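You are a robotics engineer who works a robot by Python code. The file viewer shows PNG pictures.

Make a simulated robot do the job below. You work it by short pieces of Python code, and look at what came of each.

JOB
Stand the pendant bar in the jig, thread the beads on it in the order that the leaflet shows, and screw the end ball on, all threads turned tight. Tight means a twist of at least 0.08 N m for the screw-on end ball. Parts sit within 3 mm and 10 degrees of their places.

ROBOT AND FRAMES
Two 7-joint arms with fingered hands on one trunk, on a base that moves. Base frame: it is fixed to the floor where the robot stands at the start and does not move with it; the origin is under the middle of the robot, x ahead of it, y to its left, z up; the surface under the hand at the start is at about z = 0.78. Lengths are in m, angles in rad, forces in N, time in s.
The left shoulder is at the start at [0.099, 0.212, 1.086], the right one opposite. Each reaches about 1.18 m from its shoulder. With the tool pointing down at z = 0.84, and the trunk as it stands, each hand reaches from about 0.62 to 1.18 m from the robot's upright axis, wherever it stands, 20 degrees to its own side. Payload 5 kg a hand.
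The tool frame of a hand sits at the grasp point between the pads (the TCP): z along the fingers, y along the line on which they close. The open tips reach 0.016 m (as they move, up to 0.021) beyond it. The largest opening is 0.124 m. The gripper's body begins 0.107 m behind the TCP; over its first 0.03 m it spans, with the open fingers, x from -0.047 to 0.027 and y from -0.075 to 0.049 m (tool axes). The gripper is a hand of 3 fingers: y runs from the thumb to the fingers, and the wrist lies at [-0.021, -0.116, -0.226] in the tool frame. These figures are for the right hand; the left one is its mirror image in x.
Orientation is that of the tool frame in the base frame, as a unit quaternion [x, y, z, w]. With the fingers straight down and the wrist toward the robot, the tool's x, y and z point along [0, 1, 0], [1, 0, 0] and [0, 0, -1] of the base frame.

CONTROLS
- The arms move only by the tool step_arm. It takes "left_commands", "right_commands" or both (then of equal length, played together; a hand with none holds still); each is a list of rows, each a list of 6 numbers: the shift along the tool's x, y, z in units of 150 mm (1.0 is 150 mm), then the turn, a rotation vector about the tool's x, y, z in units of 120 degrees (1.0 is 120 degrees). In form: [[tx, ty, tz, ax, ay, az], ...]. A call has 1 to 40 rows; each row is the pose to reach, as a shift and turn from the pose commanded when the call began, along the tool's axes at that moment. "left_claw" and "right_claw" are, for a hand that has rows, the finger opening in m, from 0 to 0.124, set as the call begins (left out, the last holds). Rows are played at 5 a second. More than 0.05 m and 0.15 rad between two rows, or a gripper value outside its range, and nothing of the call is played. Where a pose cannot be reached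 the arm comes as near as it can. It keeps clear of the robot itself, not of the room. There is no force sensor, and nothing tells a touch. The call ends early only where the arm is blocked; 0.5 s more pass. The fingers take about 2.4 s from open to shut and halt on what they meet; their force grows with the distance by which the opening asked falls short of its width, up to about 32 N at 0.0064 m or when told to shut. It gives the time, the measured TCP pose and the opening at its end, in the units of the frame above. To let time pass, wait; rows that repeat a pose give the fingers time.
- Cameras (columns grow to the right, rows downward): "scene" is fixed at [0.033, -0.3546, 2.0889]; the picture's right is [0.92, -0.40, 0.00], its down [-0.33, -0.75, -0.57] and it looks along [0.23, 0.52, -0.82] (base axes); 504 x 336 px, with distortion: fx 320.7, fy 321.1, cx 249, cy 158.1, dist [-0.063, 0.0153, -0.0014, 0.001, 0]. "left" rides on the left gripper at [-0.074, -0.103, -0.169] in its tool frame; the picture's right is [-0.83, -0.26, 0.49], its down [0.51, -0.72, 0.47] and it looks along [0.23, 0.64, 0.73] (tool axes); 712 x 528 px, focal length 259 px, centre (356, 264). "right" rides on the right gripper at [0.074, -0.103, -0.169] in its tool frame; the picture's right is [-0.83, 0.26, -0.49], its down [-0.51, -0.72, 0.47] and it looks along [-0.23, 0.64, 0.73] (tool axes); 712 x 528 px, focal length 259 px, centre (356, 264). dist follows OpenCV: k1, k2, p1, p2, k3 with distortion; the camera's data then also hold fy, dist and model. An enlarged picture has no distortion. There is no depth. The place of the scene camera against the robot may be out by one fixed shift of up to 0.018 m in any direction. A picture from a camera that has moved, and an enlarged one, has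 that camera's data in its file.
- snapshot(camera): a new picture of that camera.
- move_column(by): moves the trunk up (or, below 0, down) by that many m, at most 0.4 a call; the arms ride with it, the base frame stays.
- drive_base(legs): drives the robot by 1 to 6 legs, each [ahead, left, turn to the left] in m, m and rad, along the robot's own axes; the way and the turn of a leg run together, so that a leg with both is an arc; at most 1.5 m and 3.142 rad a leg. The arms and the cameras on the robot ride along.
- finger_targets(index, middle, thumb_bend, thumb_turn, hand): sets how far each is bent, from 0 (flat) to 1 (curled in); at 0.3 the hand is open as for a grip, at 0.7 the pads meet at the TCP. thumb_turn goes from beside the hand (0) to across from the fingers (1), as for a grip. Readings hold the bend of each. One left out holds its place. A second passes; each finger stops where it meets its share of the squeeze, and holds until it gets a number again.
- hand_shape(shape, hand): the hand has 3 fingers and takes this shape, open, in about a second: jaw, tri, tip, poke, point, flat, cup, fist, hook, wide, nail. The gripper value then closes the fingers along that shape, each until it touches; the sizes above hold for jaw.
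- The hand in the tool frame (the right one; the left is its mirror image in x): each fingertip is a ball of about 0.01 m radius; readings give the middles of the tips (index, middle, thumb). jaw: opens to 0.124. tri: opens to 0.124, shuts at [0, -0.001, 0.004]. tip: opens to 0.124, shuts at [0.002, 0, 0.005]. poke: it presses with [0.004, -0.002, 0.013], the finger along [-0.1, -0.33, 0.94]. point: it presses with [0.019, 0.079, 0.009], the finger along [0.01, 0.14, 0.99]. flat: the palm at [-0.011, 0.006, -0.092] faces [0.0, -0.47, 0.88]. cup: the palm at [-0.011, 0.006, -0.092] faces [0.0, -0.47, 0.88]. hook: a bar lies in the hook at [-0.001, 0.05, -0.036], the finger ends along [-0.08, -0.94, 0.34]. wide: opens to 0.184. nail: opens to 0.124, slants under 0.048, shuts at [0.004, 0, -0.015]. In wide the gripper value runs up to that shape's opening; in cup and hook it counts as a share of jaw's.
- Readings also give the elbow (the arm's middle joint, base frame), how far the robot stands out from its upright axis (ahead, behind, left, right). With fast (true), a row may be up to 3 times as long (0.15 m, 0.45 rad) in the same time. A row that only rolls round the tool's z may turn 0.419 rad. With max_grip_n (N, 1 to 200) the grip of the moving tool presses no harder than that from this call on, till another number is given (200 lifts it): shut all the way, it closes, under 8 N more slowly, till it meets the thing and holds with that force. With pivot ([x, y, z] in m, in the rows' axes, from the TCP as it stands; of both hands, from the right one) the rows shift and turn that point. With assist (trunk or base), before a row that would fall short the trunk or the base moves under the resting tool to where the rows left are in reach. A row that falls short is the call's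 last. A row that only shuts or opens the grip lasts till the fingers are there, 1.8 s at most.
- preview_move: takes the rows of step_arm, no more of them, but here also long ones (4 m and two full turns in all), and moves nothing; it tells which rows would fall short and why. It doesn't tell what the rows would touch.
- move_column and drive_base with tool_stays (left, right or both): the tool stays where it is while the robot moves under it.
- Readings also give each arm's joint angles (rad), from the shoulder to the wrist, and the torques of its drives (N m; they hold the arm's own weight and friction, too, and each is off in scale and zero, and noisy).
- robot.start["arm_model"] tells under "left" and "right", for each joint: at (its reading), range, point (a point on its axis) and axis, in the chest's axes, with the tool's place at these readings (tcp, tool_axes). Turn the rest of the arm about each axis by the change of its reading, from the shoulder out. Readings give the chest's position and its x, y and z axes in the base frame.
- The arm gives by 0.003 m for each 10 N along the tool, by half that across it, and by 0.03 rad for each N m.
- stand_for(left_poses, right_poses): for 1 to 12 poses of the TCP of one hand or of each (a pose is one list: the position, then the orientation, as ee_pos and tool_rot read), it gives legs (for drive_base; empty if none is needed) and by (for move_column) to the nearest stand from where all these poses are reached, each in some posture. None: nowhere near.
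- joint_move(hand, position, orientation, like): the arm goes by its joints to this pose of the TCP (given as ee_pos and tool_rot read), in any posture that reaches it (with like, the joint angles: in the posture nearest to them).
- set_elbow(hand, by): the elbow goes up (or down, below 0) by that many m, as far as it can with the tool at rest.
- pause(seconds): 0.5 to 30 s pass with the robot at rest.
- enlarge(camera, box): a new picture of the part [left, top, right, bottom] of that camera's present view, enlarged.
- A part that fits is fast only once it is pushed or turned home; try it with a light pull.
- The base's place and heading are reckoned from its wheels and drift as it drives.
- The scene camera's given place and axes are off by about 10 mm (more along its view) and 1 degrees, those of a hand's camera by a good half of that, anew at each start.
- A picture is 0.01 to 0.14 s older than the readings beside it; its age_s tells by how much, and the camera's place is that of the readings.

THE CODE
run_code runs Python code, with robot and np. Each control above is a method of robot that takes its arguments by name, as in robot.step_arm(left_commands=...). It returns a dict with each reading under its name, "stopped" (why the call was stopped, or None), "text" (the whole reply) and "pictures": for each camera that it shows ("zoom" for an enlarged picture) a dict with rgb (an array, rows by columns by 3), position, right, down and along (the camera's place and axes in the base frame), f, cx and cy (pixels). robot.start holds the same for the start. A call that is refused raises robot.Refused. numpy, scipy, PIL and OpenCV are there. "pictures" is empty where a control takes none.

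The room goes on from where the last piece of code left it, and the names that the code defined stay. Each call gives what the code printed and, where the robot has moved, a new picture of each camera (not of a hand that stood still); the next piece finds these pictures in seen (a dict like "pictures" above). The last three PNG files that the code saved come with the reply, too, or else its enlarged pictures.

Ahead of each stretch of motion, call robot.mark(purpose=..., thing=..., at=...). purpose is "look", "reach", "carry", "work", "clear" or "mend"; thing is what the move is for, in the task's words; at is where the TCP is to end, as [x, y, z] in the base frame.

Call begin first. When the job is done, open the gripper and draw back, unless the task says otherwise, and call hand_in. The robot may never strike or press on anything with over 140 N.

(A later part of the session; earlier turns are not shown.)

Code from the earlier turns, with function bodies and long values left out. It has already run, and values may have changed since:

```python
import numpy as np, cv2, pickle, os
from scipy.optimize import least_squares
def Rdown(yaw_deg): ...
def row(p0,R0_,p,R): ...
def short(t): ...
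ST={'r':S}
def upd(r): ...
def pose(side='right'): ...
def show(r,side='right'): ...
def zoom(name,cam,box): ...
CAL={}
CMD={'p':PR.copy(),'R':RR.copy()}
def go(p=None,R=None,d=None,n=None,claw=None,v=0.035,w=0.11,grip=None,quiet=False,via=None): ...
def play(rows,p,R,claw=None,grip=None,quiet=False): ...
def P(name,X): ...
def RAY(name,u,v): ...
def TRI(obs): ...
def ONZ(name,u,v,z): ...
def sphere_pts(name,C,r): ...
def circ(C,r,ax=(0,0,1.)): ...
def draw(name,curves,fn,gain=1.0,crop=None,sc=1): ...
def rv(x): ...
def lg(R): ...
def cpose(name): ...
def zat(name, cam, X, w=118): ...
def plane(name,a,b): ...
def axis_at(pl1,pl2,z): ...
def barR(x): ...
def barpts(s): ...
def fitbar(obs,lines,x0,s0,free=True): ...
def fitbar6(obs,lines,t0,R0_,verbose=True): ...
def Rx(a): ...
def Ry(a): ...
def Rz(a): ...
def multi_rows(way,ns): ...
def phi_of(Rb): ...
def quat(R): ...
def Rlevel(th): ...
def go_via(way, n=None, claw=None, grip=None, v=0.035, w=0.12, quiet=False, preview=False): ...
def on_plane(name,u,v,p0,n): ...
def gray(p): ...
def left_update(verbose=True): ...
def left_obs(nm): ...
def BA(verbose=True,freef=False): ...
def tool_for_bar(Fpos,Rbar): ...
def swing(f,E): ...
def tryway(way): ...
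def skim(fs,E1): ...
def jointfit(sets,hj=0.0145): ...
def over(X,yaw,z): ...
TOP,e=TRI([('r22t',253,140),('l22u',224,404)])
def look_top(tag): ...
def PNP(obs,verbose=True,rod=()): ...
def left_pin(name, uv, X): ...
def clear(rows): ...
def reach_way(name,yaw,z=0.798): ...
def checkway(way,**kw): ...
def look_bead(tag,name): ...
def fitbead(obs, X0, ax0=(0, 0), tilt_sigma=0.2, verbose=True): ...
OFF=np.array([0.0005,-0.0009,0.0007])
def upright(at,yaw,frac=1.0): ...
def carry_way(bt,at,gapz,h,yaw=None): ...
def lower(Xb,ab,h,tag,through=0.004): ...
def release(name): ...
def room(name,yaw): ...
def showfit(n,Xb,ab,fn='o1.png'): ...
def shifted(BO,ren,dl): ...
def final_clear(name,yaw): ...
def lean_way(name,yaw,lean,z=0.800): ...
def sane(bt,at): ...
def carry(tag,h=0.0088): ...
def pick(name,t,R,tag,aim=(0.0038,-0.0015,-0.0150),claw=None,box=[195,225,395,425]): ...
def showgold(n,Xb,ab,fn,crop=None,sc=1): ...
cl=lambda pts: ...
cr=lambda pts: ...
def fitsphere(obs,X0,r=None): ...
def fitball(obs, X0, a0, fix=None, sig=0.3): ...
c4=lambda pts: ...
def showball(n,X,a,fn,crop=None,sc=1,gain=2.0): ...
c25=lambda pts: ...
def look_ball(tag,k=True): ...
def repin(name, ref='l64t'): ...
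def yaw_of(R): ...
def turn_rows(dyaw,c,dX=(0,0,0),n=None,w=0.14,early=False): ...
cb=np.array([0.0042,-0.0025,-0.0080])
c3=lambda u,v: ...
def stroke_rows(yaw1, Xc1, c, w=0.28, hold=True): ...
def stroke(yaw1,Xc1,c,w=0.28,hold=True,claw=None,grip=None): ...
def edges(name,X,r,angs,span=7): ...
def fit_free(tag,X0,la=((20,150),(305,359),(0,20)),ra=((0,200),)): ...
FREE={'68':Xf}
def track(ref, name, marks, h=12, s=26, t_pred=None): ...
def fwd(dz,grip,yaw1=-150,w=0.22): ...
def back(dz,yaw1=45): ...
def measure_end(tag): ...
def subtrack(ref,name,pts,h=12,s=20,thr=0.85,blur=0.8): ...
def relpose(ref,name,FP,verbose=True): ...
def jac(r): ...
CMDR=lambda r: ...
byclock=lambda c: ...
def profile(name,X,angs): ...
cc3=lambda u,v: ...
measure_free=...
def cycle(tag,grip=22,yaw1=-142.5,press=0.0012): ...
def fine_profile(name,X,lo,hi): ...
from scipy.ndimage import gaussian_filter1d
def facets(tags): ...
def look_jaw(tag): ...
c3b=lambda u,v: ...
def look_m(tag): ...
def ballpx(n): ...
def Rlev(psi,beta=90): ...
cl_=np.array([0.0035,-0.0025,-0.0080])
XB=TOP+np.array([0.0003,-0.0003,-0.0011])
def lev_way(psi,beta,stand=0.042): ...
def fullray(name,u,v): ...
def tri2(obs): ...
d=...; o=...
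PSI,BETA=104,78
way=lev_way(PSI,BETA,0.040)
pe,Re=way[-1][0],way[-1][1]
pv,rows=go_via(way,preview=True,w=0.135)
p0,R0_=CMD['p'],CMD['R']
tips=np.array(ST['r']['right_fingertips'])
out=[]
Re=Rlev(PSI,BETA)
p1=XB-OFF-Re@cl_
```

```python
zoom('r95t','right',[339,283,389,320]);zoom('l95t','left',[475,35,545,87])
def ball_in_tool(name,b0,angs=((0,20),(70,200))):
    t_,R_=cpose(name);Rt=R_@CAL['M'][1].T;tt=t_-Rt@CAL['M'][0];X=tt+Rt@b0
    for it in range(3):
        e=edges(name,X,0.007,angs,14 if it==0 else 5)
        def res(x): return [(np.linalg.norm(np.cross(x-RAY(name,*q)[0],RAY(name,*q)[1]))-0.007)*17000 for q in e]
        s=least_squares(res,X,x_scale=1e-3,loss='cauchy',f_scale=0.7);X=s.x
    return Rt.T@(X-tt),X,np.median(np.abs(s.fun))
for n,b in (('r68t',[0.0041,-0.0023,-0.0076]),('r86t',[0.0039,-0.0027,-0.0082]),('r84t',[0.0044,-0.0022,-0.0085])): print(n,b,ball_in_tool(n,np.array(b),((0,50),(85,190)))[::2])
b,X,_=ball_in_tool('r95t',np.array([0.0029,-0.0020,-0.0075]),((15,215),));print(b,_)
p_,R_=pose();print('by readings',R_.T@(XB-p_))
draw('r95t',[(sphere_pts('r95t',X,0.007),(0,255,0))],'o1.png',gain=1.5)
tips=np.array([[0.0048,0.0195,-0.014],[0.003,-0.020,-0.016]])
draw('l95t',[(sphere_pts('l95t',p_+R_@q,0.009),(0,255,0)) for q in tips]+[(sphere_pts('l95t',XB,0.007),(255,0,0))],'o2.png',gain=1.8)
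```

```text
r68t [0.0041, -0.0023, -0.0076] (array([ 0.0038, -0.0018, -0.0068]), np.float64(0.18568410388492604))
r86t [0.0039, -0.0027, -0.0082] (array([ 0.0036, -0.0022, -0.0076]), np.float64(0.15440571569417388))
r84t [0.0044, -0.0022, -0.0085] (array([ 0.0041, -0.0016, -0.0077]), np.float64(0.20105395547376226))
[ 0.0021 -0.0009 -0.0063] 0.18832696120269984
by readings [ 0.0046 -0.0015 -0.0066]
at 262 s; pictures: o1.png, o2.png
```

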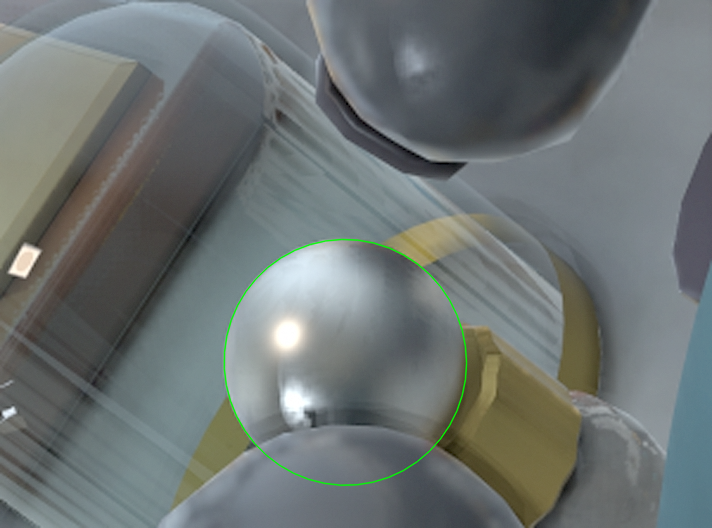

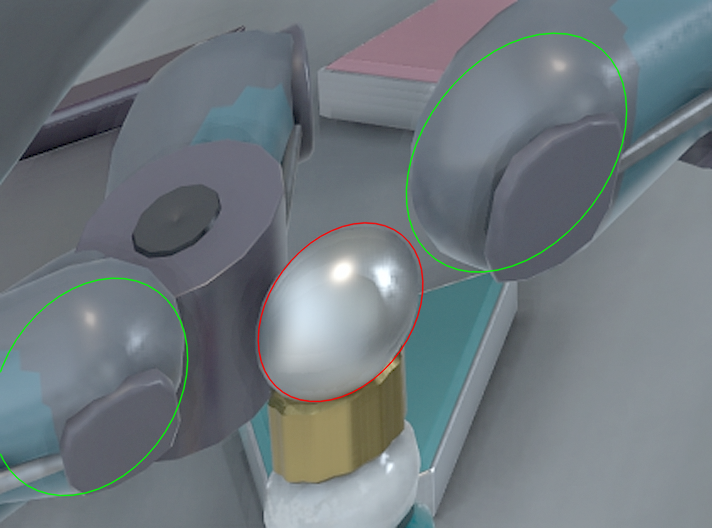

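```python
R0_=CMD['R'];p1=CMD['p']+R0_@np.array([-0.0011,0.0008,0.0009]);rw=row(CMD['p'],R0_,p1,R0_)
robot.mark(purpose='work',thing='turn the end ball tight',at=[float(x) for x in p1])
r=play([rw]*3,p1,R0_,claw=0.0,grip=24);print(r['right_joint torques'])
zoom('r96t','right',[339,283,389,320]);zoom('l96t','left',[475,35,545,87])
```

```text
t 262.8 stopped None right pos [0.614, -0.0248, 0.8813] yaw 13.85 z-axis [-0.2344  0.9491 -0.2102] gap 0.0055
  tips [[0.0068, 0.0112, -0.0148], [-0.0122, -0.005, -0.0586], [0.0026, -0.0163, -0.0171]] bend [0.75, 0.93, 0.5, 1.0] q [2.238, 1.079, -2.089, 2.154, -1.967, -0.243, -1.574]
  cmd [ 0.6146 -0.0232  0.8812] meas-cmd [-0.0006 -0.0016  0.0001]
[28.97, 0.58, 15.16, 3.24, -0.1, -2.47, -0.23]
at 263 s; pictures: scene, right, 763_zoom.png, 764_zoom.png
```

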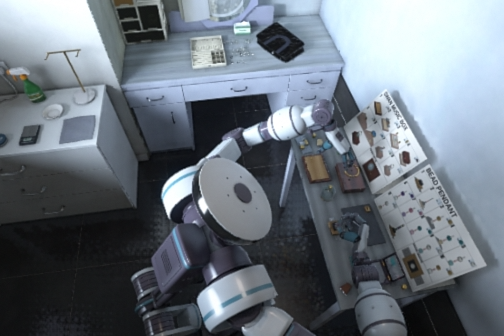

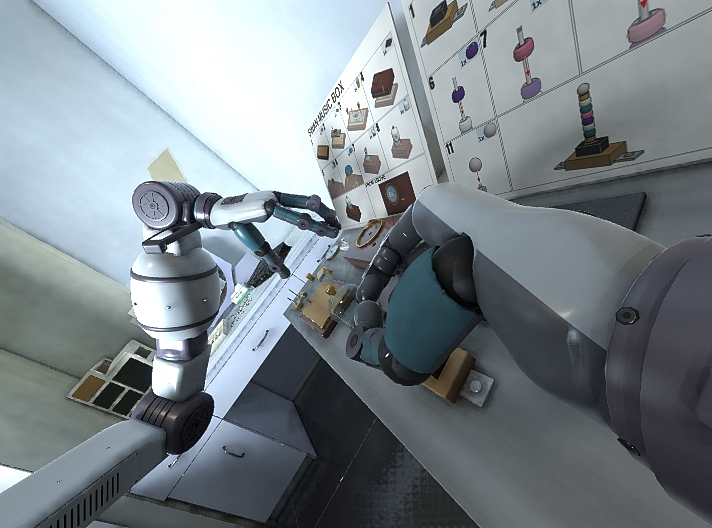

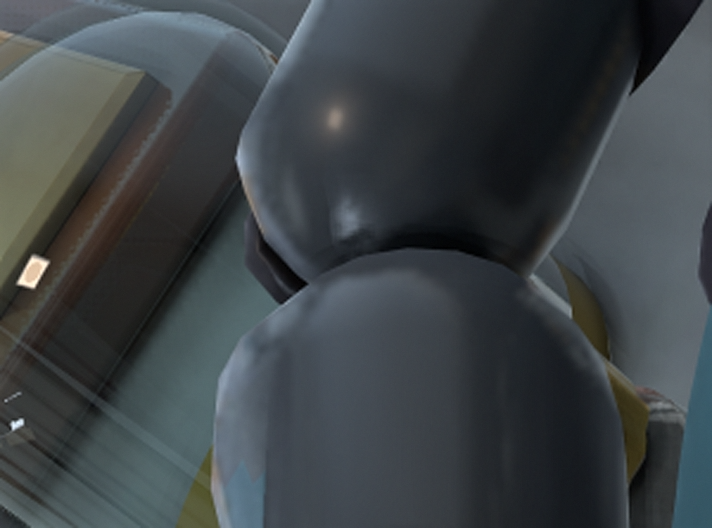

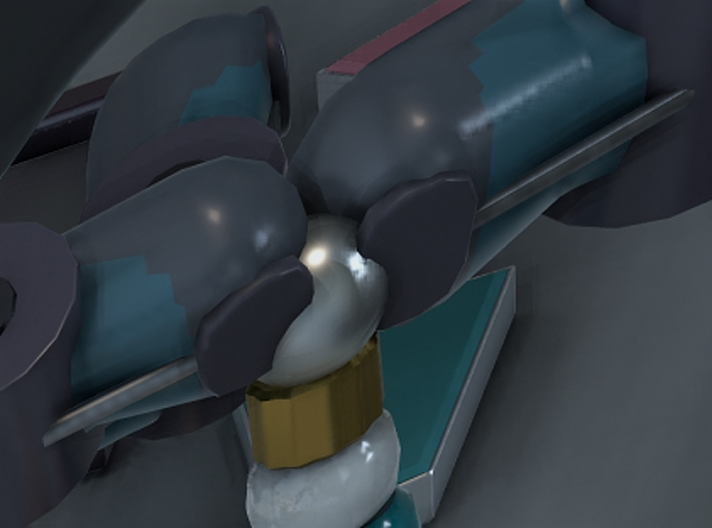

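```python
r=upd(robot.pause(seconds=0.5));r['cmd']=(CMD['p'].copy(),CMD['R'].copy());show(r);print(r['right_joint torques'])
zoom('r97t','right',[339,283,389,320]);zoom('l97t','left',[475,35,545,87]);zoom('l97s','left',[460,30,600,160])
```

```text
t 263.6 stopped None right pos [0.6156, -0.0239, 0.8827] yaw 13.88 z-axis [-0.234   0.9491 -0.2107] gap 0.0009
  tips [[0.0067, 0.0063, -0.016], [-0.0127, -0.0038, -0.0695], [0.0031, -0.0125, -0.0182]] bend [0.76, 0.99, 0.5, 1.0] q [2.243, 1.079, -2.089, 2.155, -1.969, -0.241, -1.569]
[26.26, 0.1, 11.67, 2.49, -0.45, -0.81, -0.47]
at 264 s; pictures: scene, 767_zoom.png, 768_zoom.png, 769_zoom.png
```

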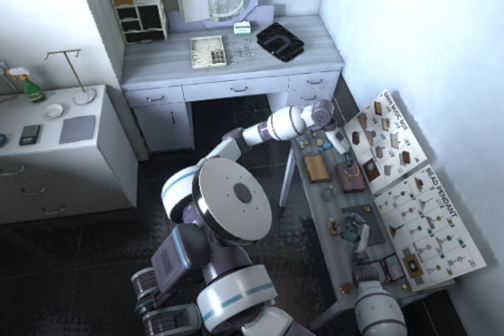

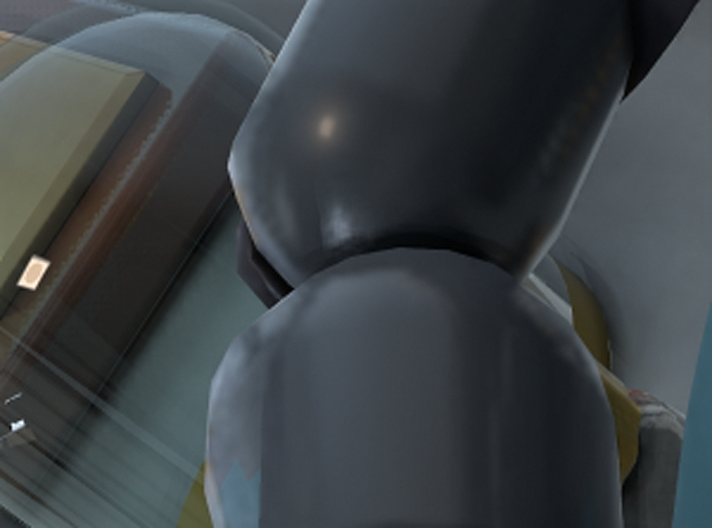

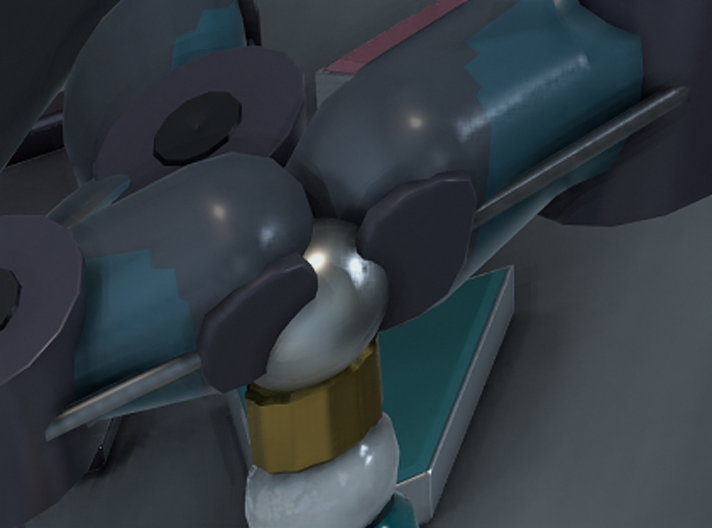

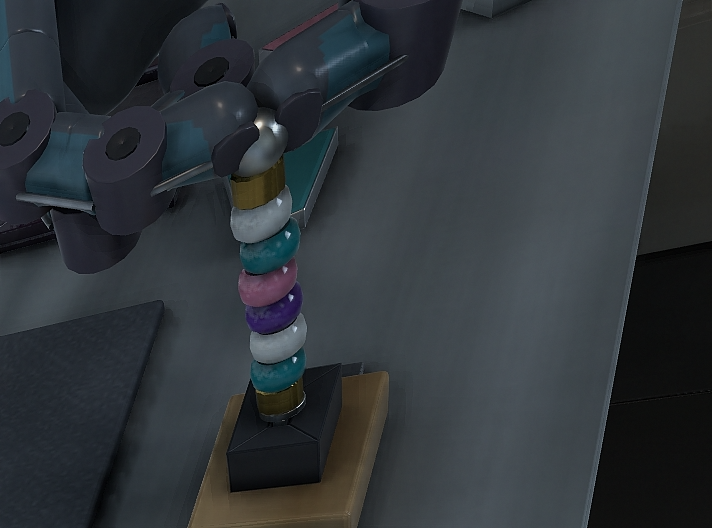

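```python
p0,R0_=CMD['p'].copy(),CMD['R'].copy()
c=np.array([0.0015,-0.0028,-0.0080]);Xc=p0+R0_@c;print(Xc-TOP)
rows=[]
for a,dz in ((-2,-0.0010),(-23,-0.0012),(-44,-0.0012),(-44,-0.0012)):
    R=Rz(a)@R0_;rows.append([float(x) for x in np.r_[R0_.T@[0,0,dz]/0.15,lg(R0_.T@R)/np.radians(120)]])
pv=robot.preview_move(right_commands=rows,pivot=[float(x) for x in c]);print(short(pv['text']))
if 'would fall short' not in pv['text']:
    pe=Xc+[0,0,dz]-R@c
    robot.mark(purpose='work',thing='turn the end ball tight',at=[float(x) for x in pe])
    t0=ST['r']['clock'];r=upd(robot.step_arm(right_commands=rows,pivot=[float(x) for x in c],fast=True));CMD['p']=pe;CMD['R']=R;r['cmd']=(pe.copy(),R.copy());show(r);print(r['stopped'],r['clock']-t0,r['right_joint torques'],np.array(r['right_ee_pos'])-pe)
    zoom('r98t','right',[339,283,389,320]);zoom('l98t','left',[475,35,545,87]);zoom('l98s','left',[460,30,600,160])
```

```text
[ 0.0002  0.0009 -0.005 ]
every row is in reach
t 266.4 stopped None right pos [0.6203, -0.0272, 0.8847] yaw -29.83 z-axis [ 0.4884  0.8487 -0.2027] gap 0.0002
  tips [[0.007, 0.0071, -0.0151], [-0.0121, -0.0027, -0.0705], [0.0021, -0.0119, -0.0175]] bend [0.76, 1.0, 0.5, 1.0] q [2.185, 0.93, -2.149, 2.491, -0.436, -1.22, -2.971]
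None 2.7999999999999545 [21.29, 0.88, 6.01, 3.65, 0.28, -0.46, -0.69] [ 0.0004 -0.0012  0.0047]
at 267 s; pictures: scene, right, 773_zoom.png, 774_zoom.png, 775_zoom.png
```

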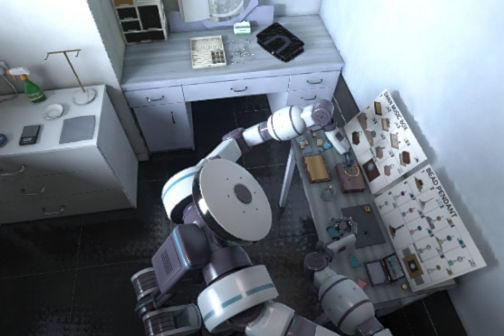

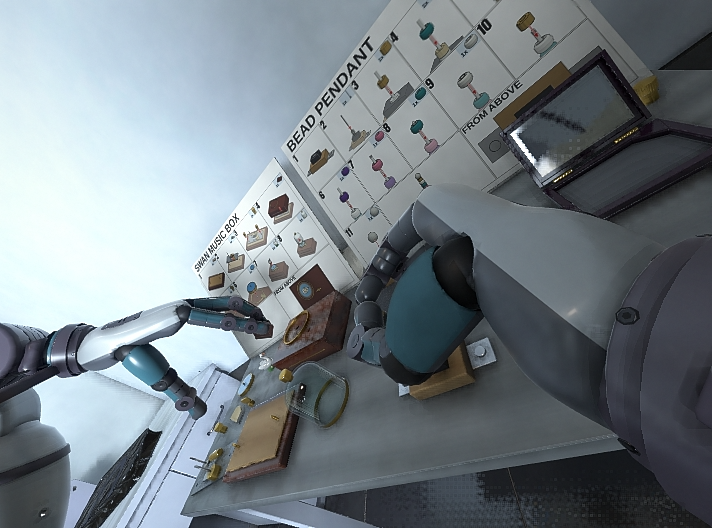

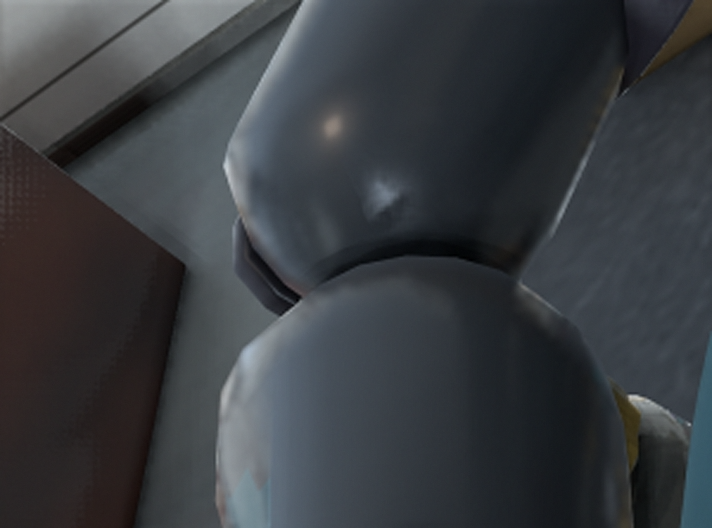

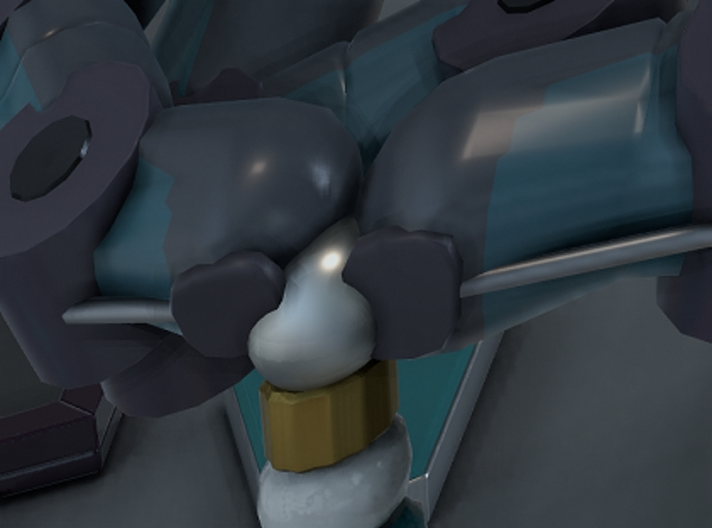

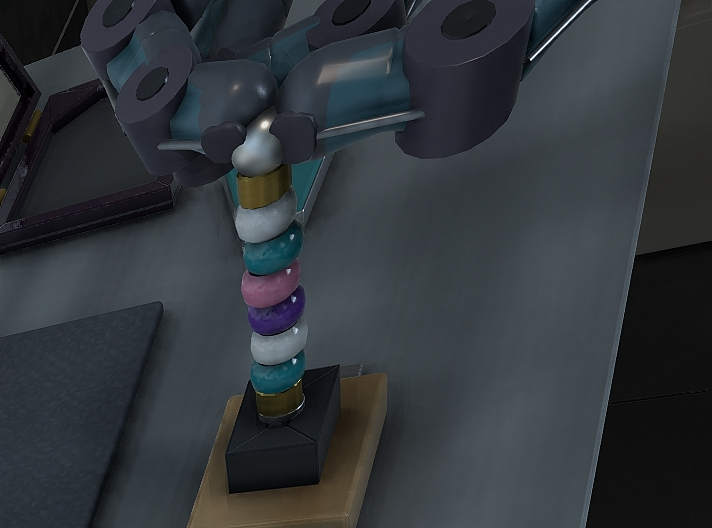

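```python
p0,R0_=CMD['p'].copy(),CMD['R'].copy()
XC=TOP+np.array([-0.0005,0.0008,-0.0020]);R1=Rdown(45);p1=XC-R1@cb
back_=p0-R0_[:,2]*0.022+[0,0,0.008]
def mkway(mid):
    w=[(back_,R0_,1.5)]
    if mid is not None: w.append((XB+[0,0,0.028]-mid@(cb+[0,0,0.018]),mid))
    return w+[(p1+[0,0,0.028],R1),(p1,R1,2.2)]
for nm,mid in (('direct',None),('a',Rlev(85,60)),('b',Rlev(95,55)),('c',Rlev(100,65))):
    pv,rows=go_via(mkway(mid),preview=True,w=0.135);print(nm,len(rows),short(pv['text'])[:300],clear(rows)[:,0].round())
```

```text
direct 19 right hand would fall short: row 2, 3, 6, 7, 8, 9, 10, 11, 12, 13, 14, 15, 16, 17, 18, 19 (row 2: joint 4 at its end (1 is at the shoulder); short by 0.009 m and 0.0 rad; another posture of the arm reaches the last pose; with assist the robot looks for a place from which the rows are in reach) [ 4. 11. 16. 16. 16. 16. 16. 17. 16. 16. 16. 16. 16. 17. 17. 18. 13.  4.  1.]
a 19 right hand would fall short: row 2, 3, 7, 8, 9, 10, 11, 12, 13, 14, 15, 16, 17, 18, 19 (row 2: joint 4 at its end (1 is at the shoulder); short by 0.009 m and 0.0 rad; another posture of the arm reaches the last pose; with assist the robot looks for a place from which the rows are in reach) [ 4. 11. 16. 18. 21. 25. 27. 27. 27. 26. 25. 24. 22. 21. 20. 18. 13.  4.  1.]
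b 20 right hand would fall short: row 2, 3, 8, 9, 10, 11, 12, 13, 14, 15, 16, 17, 18, 19, 20 (row 2: joint 4 at its end (1 is at the shoulder); short by 0.009 m and 0.0 rad; another posture of the arm reaches the last pose; with assist the robot looks for a place from which the rows are in reach) [ 4. 11. 16. 17. 19. 22. 25. 28. 29. 28. 27. 26. 25. 23. 22. 20. 18. 12.  4.  1.]
c 20 right hand would fall short: row 2, 12 (row 2: joint 4 at its end (1 is at the shoulder); short by 0.009 m and 0.0 rad; another posture of the arm reaches the last pose; with assist the robot looks for a place from which the rows are in reach) [ 4. 11. 16. 18. 19. 21. 24. 26. 27. 26. 26. 25. 24. 23. 21. 20. 18. 13.  4.  1.]
at 267 s; pictures: scene
```

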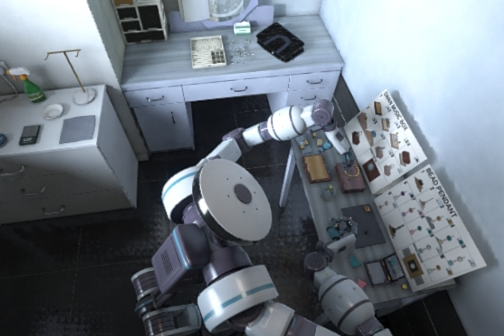

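```python
def at_(R,up,backoff=0.0): return XB+[0,0,up]-R@(cb+[0,0,backoff])
cands={}
for nm,mids in (('d',[(Rlev(66,78),0.020),(Rlev(100,72),0.028),(Rlev(110,40),0.028)]),('e',[(Rlev(66,78),0.020),(Rlev(98,70),0.028),(Rlev(100,35),0.028)]),('f',[(Rlev(66,78),0.020),(Rlev(104,76),0.028),(Rlev(104,45),0.028),(Rlev(115,18),0.028)])):
    way=[(at_(R,u),R,1.5) for R,u in mids]+[(p1+[0,0,0.024],R1),(p1,R1,2.2)];cands[nm]=way
    pv,rows=go_via(way,preview=True,w=0.135);print(nm,len(rows),short(pv['text'])[:300],clear(rows)[:,0].round())
```

```text
d 20 right hand would fall short: row 11, 12, 13, 14, 15, 16, 17, 18, 19, 20 (row 11: joint 3, 7 at its end (1 is at the shoulder); short by 0.002 m and 0.14 rad; another posture of the arm reaches the last pose; with assist the robot looks for a place from which the rows are in reach) [ 2.  3.  7.  9. 11. 13. 13. 14. 15. 16. 17. 17. 17. 17. 16. 16. 15. 11.  4.  1.]
e 21 right hand would fall short: row 10, 11, 12, 13, 14, 15, 16, 17, 18, 19, 20, 21 (row 10: joint 3, 7 at its end (1 is at the shoulder); short by 0.002 m and 0.14 rad; another posture of the arm reaches the last pose; with assist the robot looks for a place from which the rows are in reach) [ 2.  3.  7.  9. 11. 13. 14. 14. 15. 16. 17. 17. 17. 17. 16. 16. 15. 15. 10.  4.  1.]
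f 22 every row is in reach [ 2.  3.  7.  9. 11. 12. 13. 13. 14. 15. 16. 16. 17. 18. 18. 18. 17. 16. 15. 10.  4.  1.]
at 267 s; pictures: scene
```

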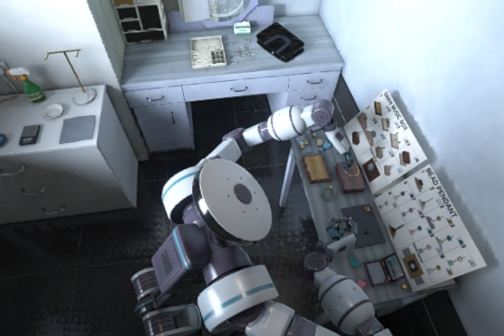

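```python
way=cands['f'];pv,rows=go_via(way,preview=True,w=0.135)
robot.mark(purpose='reach',thing='end ball (upright nail grip)',at=[float(x) for x in p1])
r=play([[0.0]*6]+rows,p1,R1,claw=0.018);CMD['yaw']=45.0
if not r['stopped'] and np.linalg.norm(np.array(r['right_ee_pos'])-p1)<0.004:
    measure_free('99');facets(['80','82','84','86','99'])
```

```text
t 273.8 stopped None right pos [0.6184, -0.0351, 0.879] yaw 45.08 z-axis [-0.0003  0.0045 -1.    ] gap 0.0198
  tips [[0.005, 0.0195, -0.0138], [-0.0128, -0.0041, -0.0572], [0.0032, -0.0196, -0.0156]] bend [0.73, 0.93, 0.5, 1.0] q [2.55, 0.84, -1.951, 2.251, -1.913, 0.824, -2.346]
  cmd [ 0.6177 -0.0325  0.8794] meas-cmd [ 0.0007 -0.0026 -0.0004]
r99k 22 pts med res 0.09 [ 0.0012 -0.0006 -0.0018  0.0051  0.0041 -0.0024] | left pin px [-0.1071 -2.571 ]
n 130 med res 0.33 ball-TOP mm [ 0.24 -0.41 -0.95]
in tool [ 0.0045 -0.0024 -0.0081]
99 [0, 1, 2, 3] [[0.9, 22.9], [4.9, 4.1], [5.6, -0.7], [2.4, -3.1]]
[[1.   0.21 0.83 0.8  0.2 ]
 [0.21 1.   0.43 0.43 0.75]
 [0.83 0.43 1.   0.82 0.35]
 [0.8  0.43 0.82 1.   0.32]
 [0.2  0.75 0.35 0.32 1.  ]]
at 274 s; pictures: scene, right, o3.png
```

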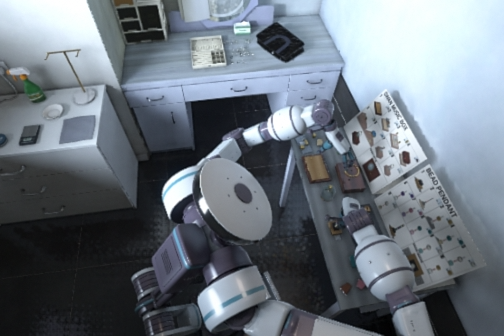

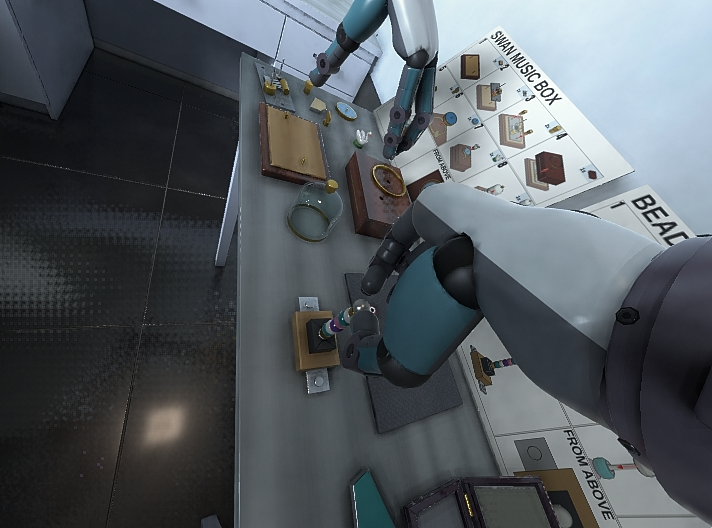

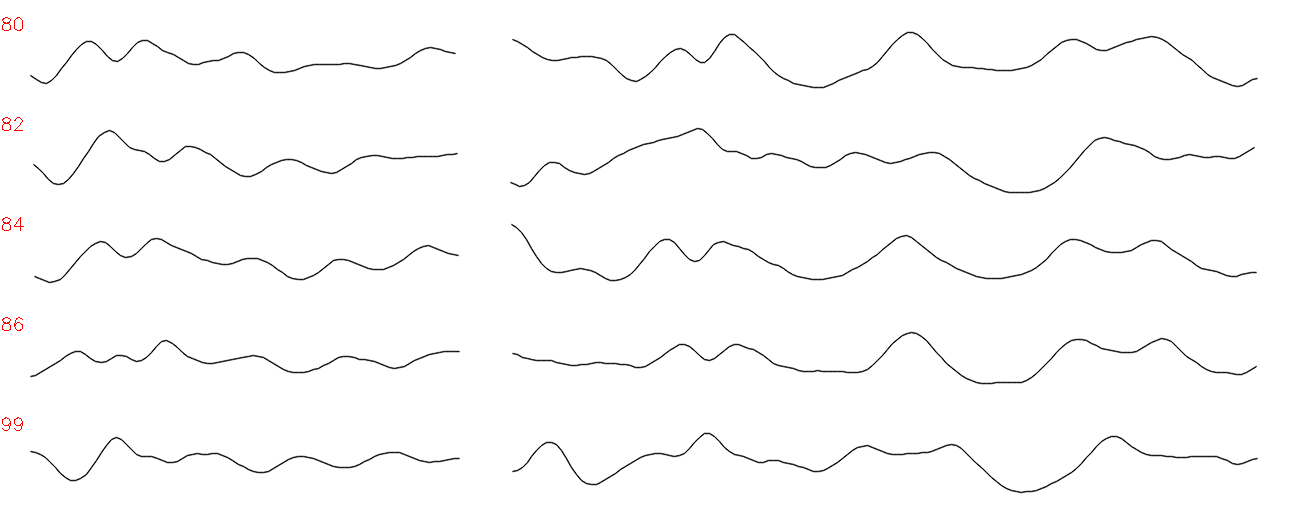

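```python
from scipy.spatial import ConvexHull
alltags=['68','70','72','74','78','80','82','84','86','99']
def obsprof(tag):
    out=[]
    for lo,hi in ((8,48),(92,160)):
        pr=fine_profile('r%st'%tag,FREE[tag],lo,hi);g=np.arange(lo+1,hi-1,0.5);y=np.interp(g,pr[:,0],gaussian_filter1d(pr[:,1],1.5));out.append(y-np.polyval(np.polyfit(g,y,2),g))
    return np.concatenate(out)
OB={t_:obsprof(t_) for t_ in alltags}
def modelprof(tag,N,ths,ph):
    n='r%st'%tag;X=FREE[tag];az=ph+2*np.pi*np.arange(N)/N
    V=0.007*np.array([[np.sin(t_)*np.cos(a),np.sin(t_)*np.sin(a),np.cos(t_)] for t_ in ths for a in az])
    uv=P(n,X+V)-P(n,X);H=ConvexHull(uv);eq=H.equations;out=[]
    for lo,hi in ((8,48),(92,160)):
        g=np.arange(lo+1,hi-1,0.5);d=np.c_[np.cos(np.radians(g)),-np.sin(np.radians(g))];den=d@eq[:,:2].T
        rr=np.where(den>1e-6,-eq[:,2]/np.maximum(den,1e-6),1e9).min(1);y=gaussian_filter1d(rr,2.0);out.append(y-np.polyval(np.polyfit(g,y,2),g))
    return np.concatenate(out)
thf=np.pi-np.arccos(5.4/7.0);best=[]
for N in (16,18,20,24,28,32):
    for kind in ('flat','full'):
        for M in range(7,19):
            ths=np.linspace(0,thf if kind=='flat' else np.pi,M+1)[1:];sc=[]
            for t_ in ('68','72','80','99'):
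                sc.append(max(np.corrcoef(OB[t_],modelprof(t_,N,ths,2*np.pi/N*k/8))[0,1] for k in range(8)))
            best.append((round(float(np.mean(sc)),3),N,kind,M))
print(sorted(best)[::-1][:8])
```

```text
[(0.878, 32, 'flat', 11), (0.828, 32, 'full', 14), (0.697, 28, 'flat', 11), (0.661, 32, 'full', 16), (0.659, 28, 'full', 14), (0.604, 24, 'flat', 11), (0.6, 20, 'full', 14), (0.599, 20, 'flat', 11)]
at 274 s; pictures: none, as the robot has not moved
```

```python
NS=32;THS=np.linspace(0,thf,12)[1:];SEG=360/NS
def phase(tag):
    ob=obsprof(tag);g=np.arange(0,SEG,0.375);sc=np.array([np.corrcoef(ob,modelprof(tag,NS,THS,np.radians(p)))[0,1] for p in g]);return g[sc.argmax()],sc.max()
PH={t_:phase(t_) for t_ in alltags};turned=[195,195,195,160,187.5,187.5,187.5,187.5,0]
for a,b,d in zip(alltags[:-1],alltags[1:],turned):
    cw=(PH[a][0]-PH[b][0])%SEG;lag=(d-cw+SEG/2)%SEG-SEG/2
    print(a,'->',b,'phase %.1f (%.2f)'%PH[b],'clockwise mod 11.25: %.1f'%cw,'hand mod: %.1f'%(d%SEG),'lag %.1f'%lag,'z %.2f'%((FREE[b]-TOP)[2]*1000))
```

```text
68 -> 70 phase 7.9 (0.86) clockwise mod 11.25: 8.2 hand mod: 3.8 lag -4.5 z 0.38
70 -> 72 phase 0.0 (0.89) clockwise mod 11.25: 7.9 hand mod: 3.8 lag -4.1 z 0.16
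72 -> 74 phase 9.8 (0.86) clockwise mod 11.25: 1.5 hand mod: 3.8 lag 2.2 z 0.14
74 -> 78 phase 5.6 (0.90) clockwise mod 11.25: 4.1 hand mod: 2.5 lag -1.6 z -0.31
78 -> 80 phase 2.2 (0.87) clockwise mod 11.25: 3.4 hand mod: 7.5 lag 4.1 z -0.51
80 -> 82 phase 7.1 (0.88) clockwise mod 11.25: 6.4 hand mod: 7.5 lag 1.1 z -0.86
82 -> 84 phase 3.4 (0.89) clockwise mod 11.25: 3.8 hand mod: 7.5 lag 3.8 z -0.92
84 -> 86 phase 3.4 (0.90) clockwise mod 11.25: 0.0 hand mod: 7.5 lag -3.8 z -1.09
86 -> 99 phase 8.2 (0.89) clockwise mod 11.25: 6.4 hand mod: 0.0 lag 4.9 z -0.95
at 274 s; pictures: none, as the robot has not moved
```

```python
def phase2(name,X,ranges,verbose=True):
    ob=[]
    for lo,hi in ranges:
        pr=fine_profile(name,X,lo,hi);g=np.arange(lo+1,hi-1,0.5);y=np.interp(g,pr[:,0],gaussian_filter1d(pr[:,1],1.5));ob.append(y-np.polyval(np.polyfit(g,y,2),g))
    ob=np.concatenate(ob);G=np.arange(0,SEG,0.375);sc=[]
    for ph in G:
        az=np.radians(ph)+2*np.pi*np.arange(NS)/NS;V=0.007*np.array([[np.sin(t_)*np.cos(a),np.sin(t_)*np.sin(a),np.cos(t_)] for t_ in THS for a in az])
        eq=ConvexHull(P(name,X+V)-P(name,X)).equations;out=[]
        for lo,hi in ranges:
            g=np.arange(lo+1,hi-1,0.5);d=np.c_[np.cos(np.radians(g)),-np.sin(np.radians(g))];den=d@eq[:,:2].T
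            y=gaussian_filter1d(np.where(den>1e-6,-eq[:,2]/np.maximum(den,1e-6),1e9).min(1),2.0);out.append(y-np.polyval(np.polyfit(g,y,2),g))
        sc.append(np.corrcoef(ob,np.concatenate(out))[0,1])
    sc=np.array(sc)
    if verbose: print(name,'phase %.1f corr %.2f'%(G[sc.argmax()],sc.max()),'min %.2f'%sc.min())
    return G[sc.argmax()],sc.max()
for n,b0,rg in (('r87t',(-0.0067,-0.0006,0.0048),((95,160),(295,325))),('r91t',(-0.0084,-0.0004,0.0062),((85,150),(295,359),(0,40))),('r93t',(-0.0081,-0.0001,0.0062),((85,150),(0,40))),('r95t',(0.0021,-0.0009,-0.0063),((100,150),(155,195),(22,48)))):
    b,X,e=ball_in_tool(n,np.array(b0),((20,170),) if n!='r95t' else ((15,215),))
    phase2(n,X,rg)
    for r_ in rg: phase2(n,X,(r_,))
phase2('r77t',FREE['77'],((0,60),(100,170),(290,355)))
```

```text
r87t phase 3.8 corr 0.93 min 0.09
r87t phase 3.8 corr 0.95 min 0.14
r87t phase 4.9 corr 0.70 min -0.43
r91t phase 8.6 corr 0.50 min 0.14
r91t phase 6.4 corr 0.48 min 0.05
r91t phase 10.1 corr 0.72 min 0.19
r91t phase 6.4 corr 0.06 min -0.35
r93t phase 0.8 corr 0.45 min 0.12
r93t phase 0.8 corr 0.54 min 0.14
r93t phase 6.4 corr -0.00 min -0.41
r95t phase 2.2 corr 0.63 min 0.55
r95t phase 2.6 corr 0.86 min 0.84
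r95t phase 3.8 corr 0.70 min 0.49
r95t phase 1.1 corr 0.26 min -0.00
r77t phase 5.2 corr 0.15 min -0.02
at 274 s; pictures: none, as the robot has not moved
```

```python
p0,R0_=CMD['p'].copy(),CMD['R'].copy()
cl2=np.array([0.0040,-0.0025,-0.0085]);XB=FREE['99'].copy()
res={}
for beta in (84,80):
  for psi in (98,92):
    Rg=Rlev(psi,beta);pg=XB-Rg@cl2-np.array([0.0,-0.0022,0.0022])
    mids=[(Rlev(115,18),0.028),(Rlev(104,45),0.028),(Rlev(104,76),0.026)]
    way=[(p0+[0,0,0.022],R0_,1.5)]+[(at_(R,u),R,1.0) for R,u in mids]+[(pg+[0,0,0.016],Rg,1.0),(pg,Rg,2.0)]
    Re=Rz(-35)@Rg;tw=[(pg+Rg@cl2-(Rz(a)@Rg)@cl2,Rz(a)@Rg) for a in (-17,-35)]
    pv,rows=go_via(way+tw,preview=True,w=0.135);print(beta,psi,len(rows),short(pv['text'])[:250],clear(rows)[:,0].round());res[beta,psi]=(way,pg,Rg)
```

```text
84 98 22 every row is in reach [ 1.  7. 13. 15. 17. 18. 18. 18. 17. 16. 15. 14. 12.  6.  2.  2.  2.  2.  2.  2.  2.  3.]
84 92 23 every row is in reach [ 1.  7. 13. 15. 17. 18. 18. 18. 17. 16. 15. 14. 13. 10.  4.  2.  2.  2.  2.  2.  2.  3.  3.]
80 98 22 every row is in reach [ 1.  7. 13. 15. 17. 18. 18. 18. 17. 16. 15. 14. 13.  7.  2.  2.  2.  2.  2.  2.  2.  3.]
80 92 23 every row is in reach [ 1.  7. 13. 15. 17. 18. 19. 18. 17. 17. 16. 14. 13. 11.  4.  2.  2.  2.  2.  2.  2.  3.  3.]
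at 274 s; pictures: scene
```

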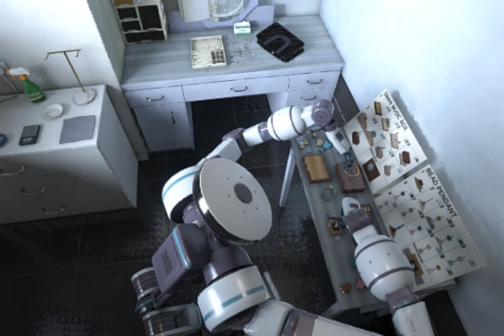

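```python
way,pg,Rg=res[84,98]
robot.mark(purpose='reach',thing='end ball (level nail grip to turn it tight)',at=[float(x) for x in pg])
r=go_via(way,w=0.135);CMD.pop('yaw',None);print(r['right_joint torques'],r['right_elbow'])
zoom('r100t','right',[339,283,389,320]);zoom('l100t','left',[475,35,545,87])
b,X,e=ball_in_tool('r100t',cl2+[-0.0003,0.0005,0.0007],((15,215),));print('ball in tool',b+[0.0003,-0.0005,-0.0007],e)
draw('r100t',[(sphere_pts('r100t',X,0.007),(0,255,0))],'o1.png',gain=1.5);draw('l100t',[],'o2.png',gain=1.8)
```

```text
t 278.4 stopped None right pos [0.6157, -0.0224, 0.8816] yaw 8.06 z-axis [-0.1388  0.985  -0.1026] gap 0.0198
  tips [[0.005, 0.0195, -0.0138], [-0.0128, -0.0041, -0.0572], [0.0032, -0.0196, -0.0156]] bend [0.73, 0.93, 0.5, 1.0] q [1.377, 1.096, -1.145, 2.187, -0.981, 0.042, -2.697]
  cmd [ 0.6151 -0.022   0.8813] meas-cmd [ 0.0006 -0.0004  0.0003]
[24.51, 16.42, 14.56, 7.55, -0.25, -1.27, -0.19] [0.2784, -0.6226, 0.9234]
ball in tool [ 0.0046 -0.0032 -0.0105] 0.29887581847725697
at 278 s; pictures: scene, right, o1.png, o2.png
```

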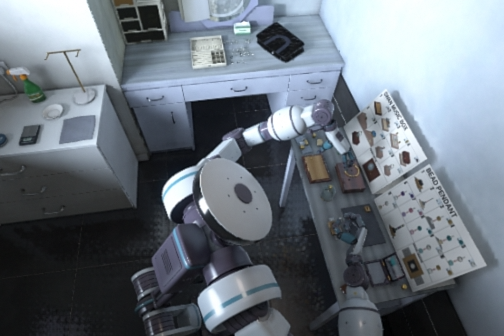

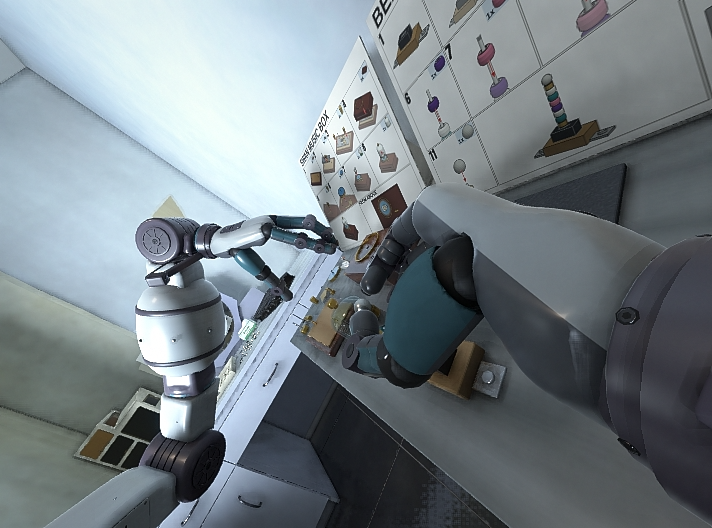

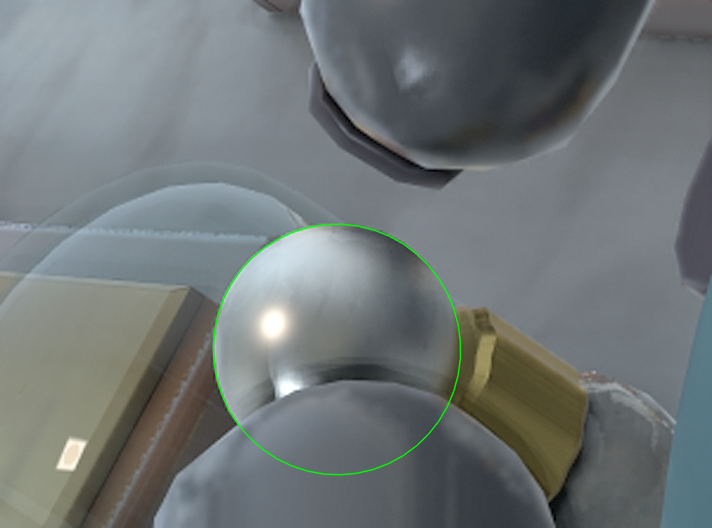

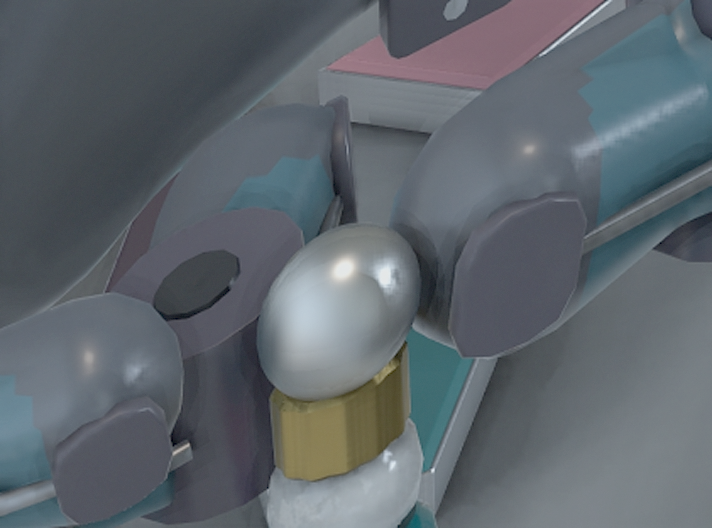

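```python
R0_=CMD['R'];bnow=np.array([0.0046,-0.0031,-0.0102]);p1=CMD['p']+R0_@(bnow-np.array([0.0041,-0.0025,-0.0083]));rw=row(CMD['p'],R0_,p1,R0_)
robot.mark(purpose='work',thing='turn the end ball tight',at=[float(x) for x in p1])
r=play([rw]*4,p1,R0_,claw=0.0,grip=7);print(r['right_joint torques'])
zoom('r101t','right',[339,283,389,320]);zoom('l101t','left',[475,35,545,87])
```

```text
t 279.6 stopped None right pos [0.6161, -0.0249, 0.8824] yaw 8.06 z-axis [-0.1388  0.985  -0.1026] gap 0.0055
  tips [[0.0063, 0.0117, -0.0131], [-0.0119, -0.0035, -0.0613], [0.0024, -0.0148, -0.0171]] bend [0.74, 0.95, 0.5, 1.0] q [1.367, 1.101, -1.129, 2.189, -0.979, 0.051, -2.698]
  cmd [ 0.6147 -0.0239  0.882 ] meas-cmd [ 0.0014 -0.001   0.0004]
[24.6, 15.15, 14.75, 7.39, -0.18, -1.38, -0.21]
at 280 s; pictures: scene, right, 803_zoom.png, 804_zoom.png
```

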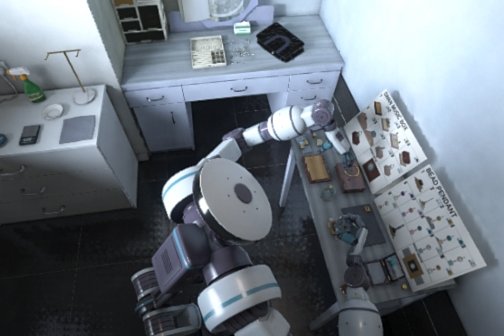

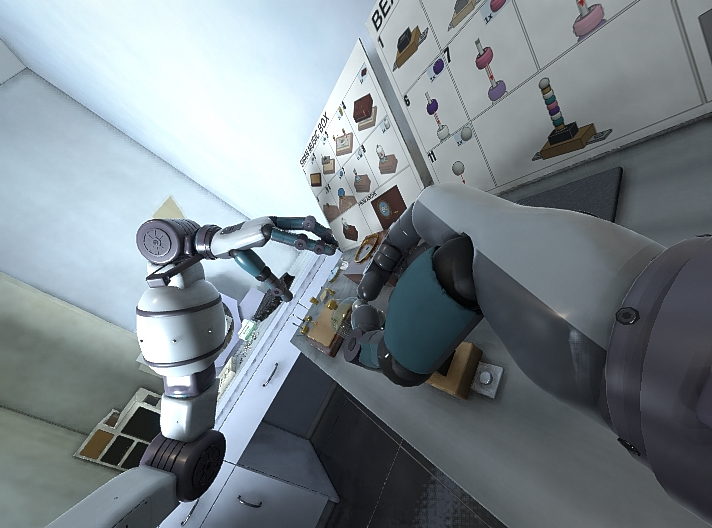

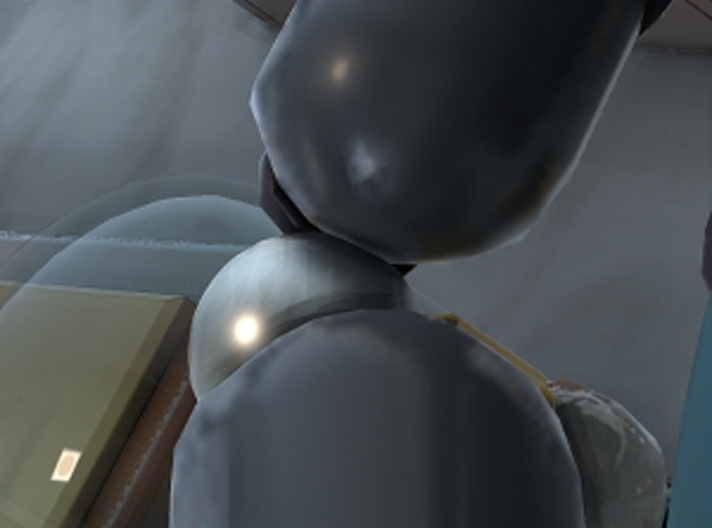

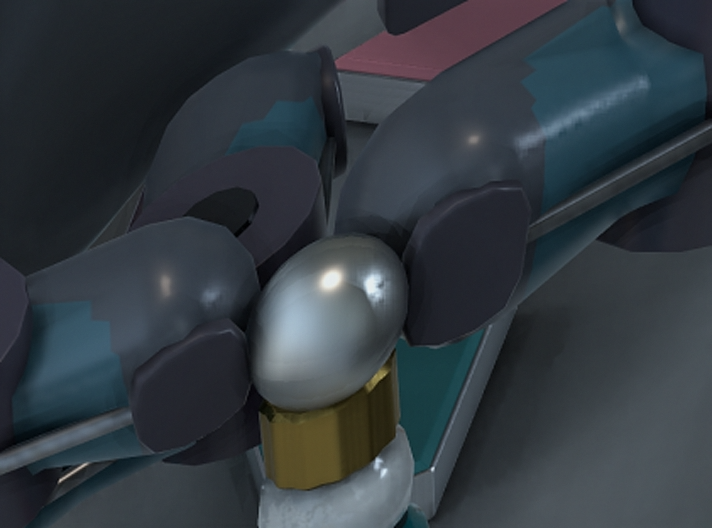

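```python
p0,R0_=CMD['p'].copy(),CMD['R'].copy();c=np.array([0.0046,-0.0026,-0.0080]);Xc=p0+R0_@c
rows=[[0.0]*6]
for a in (-7,-15,-23,-31,-37):
    R=Rz(a)@R0_;rows.append([float(x) for x in np.r_[0,0,0,lg(R0_.T@R)/np.radians(120)]])
pv=robot.preview_move(right_commands=rows,pivot=[float(x) for x in c]);print(short(pv['text']))
if 'would fall short' not in pv['text']:
    pe=Xc-R@c
    robot.mark(purpose='work',thing='turn the end ball tight',at=[float(x) for x in pe])
    t0=ST['r']['clock'];r=upd(robot.step_arm(right_commands=rows,pivot=[float(x) for x in c],right_claw=0.0,max_grip_n=32));CMD['p']=pe;CMD['R']=R;r['cmd']=(pe.copy(),R.copy());show(r);print(r['stopped'],r['clock']-t0,r['right_joint torques'],np.array(r['right_ee_pos'])-pe,r['right_elbow'])
    zoom('r102t','right',[339,283,389,320]);zoom('l102t','left',[475,35,545,87]);zoom('l102s','left',[460,30,600,160])
```

```text
every row is in reach
t 281.9 stopped None right pos [0.6204, -0.0264, 0.8831] yaw -29.16 z-axis [ 0.4851  0.8686 -0.101 ] gap 0.0
  tips [[0.0069, 0.0043, -0.0146], [-0.0121, -0.0035, -0.0693], [0.0025, -0.0078, -0.0174]] bend [0.76, 1.0, 0.56, 1.0] q [1.878, 1.0, -1.871, 2.461, -0.569, -1.127, -3.018]
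None 2.2999999999999545 [24.7, 5.62, 11.83, 7.47, -1.92, -0.57, -0.24] [ 0.0013 -0.      0.0011] [0.3661, -0.5936, 0.9903]
at 284 s; pictures: scene, right, 808_zoom.png, 809_zoom.png, 810_zoom.png
```

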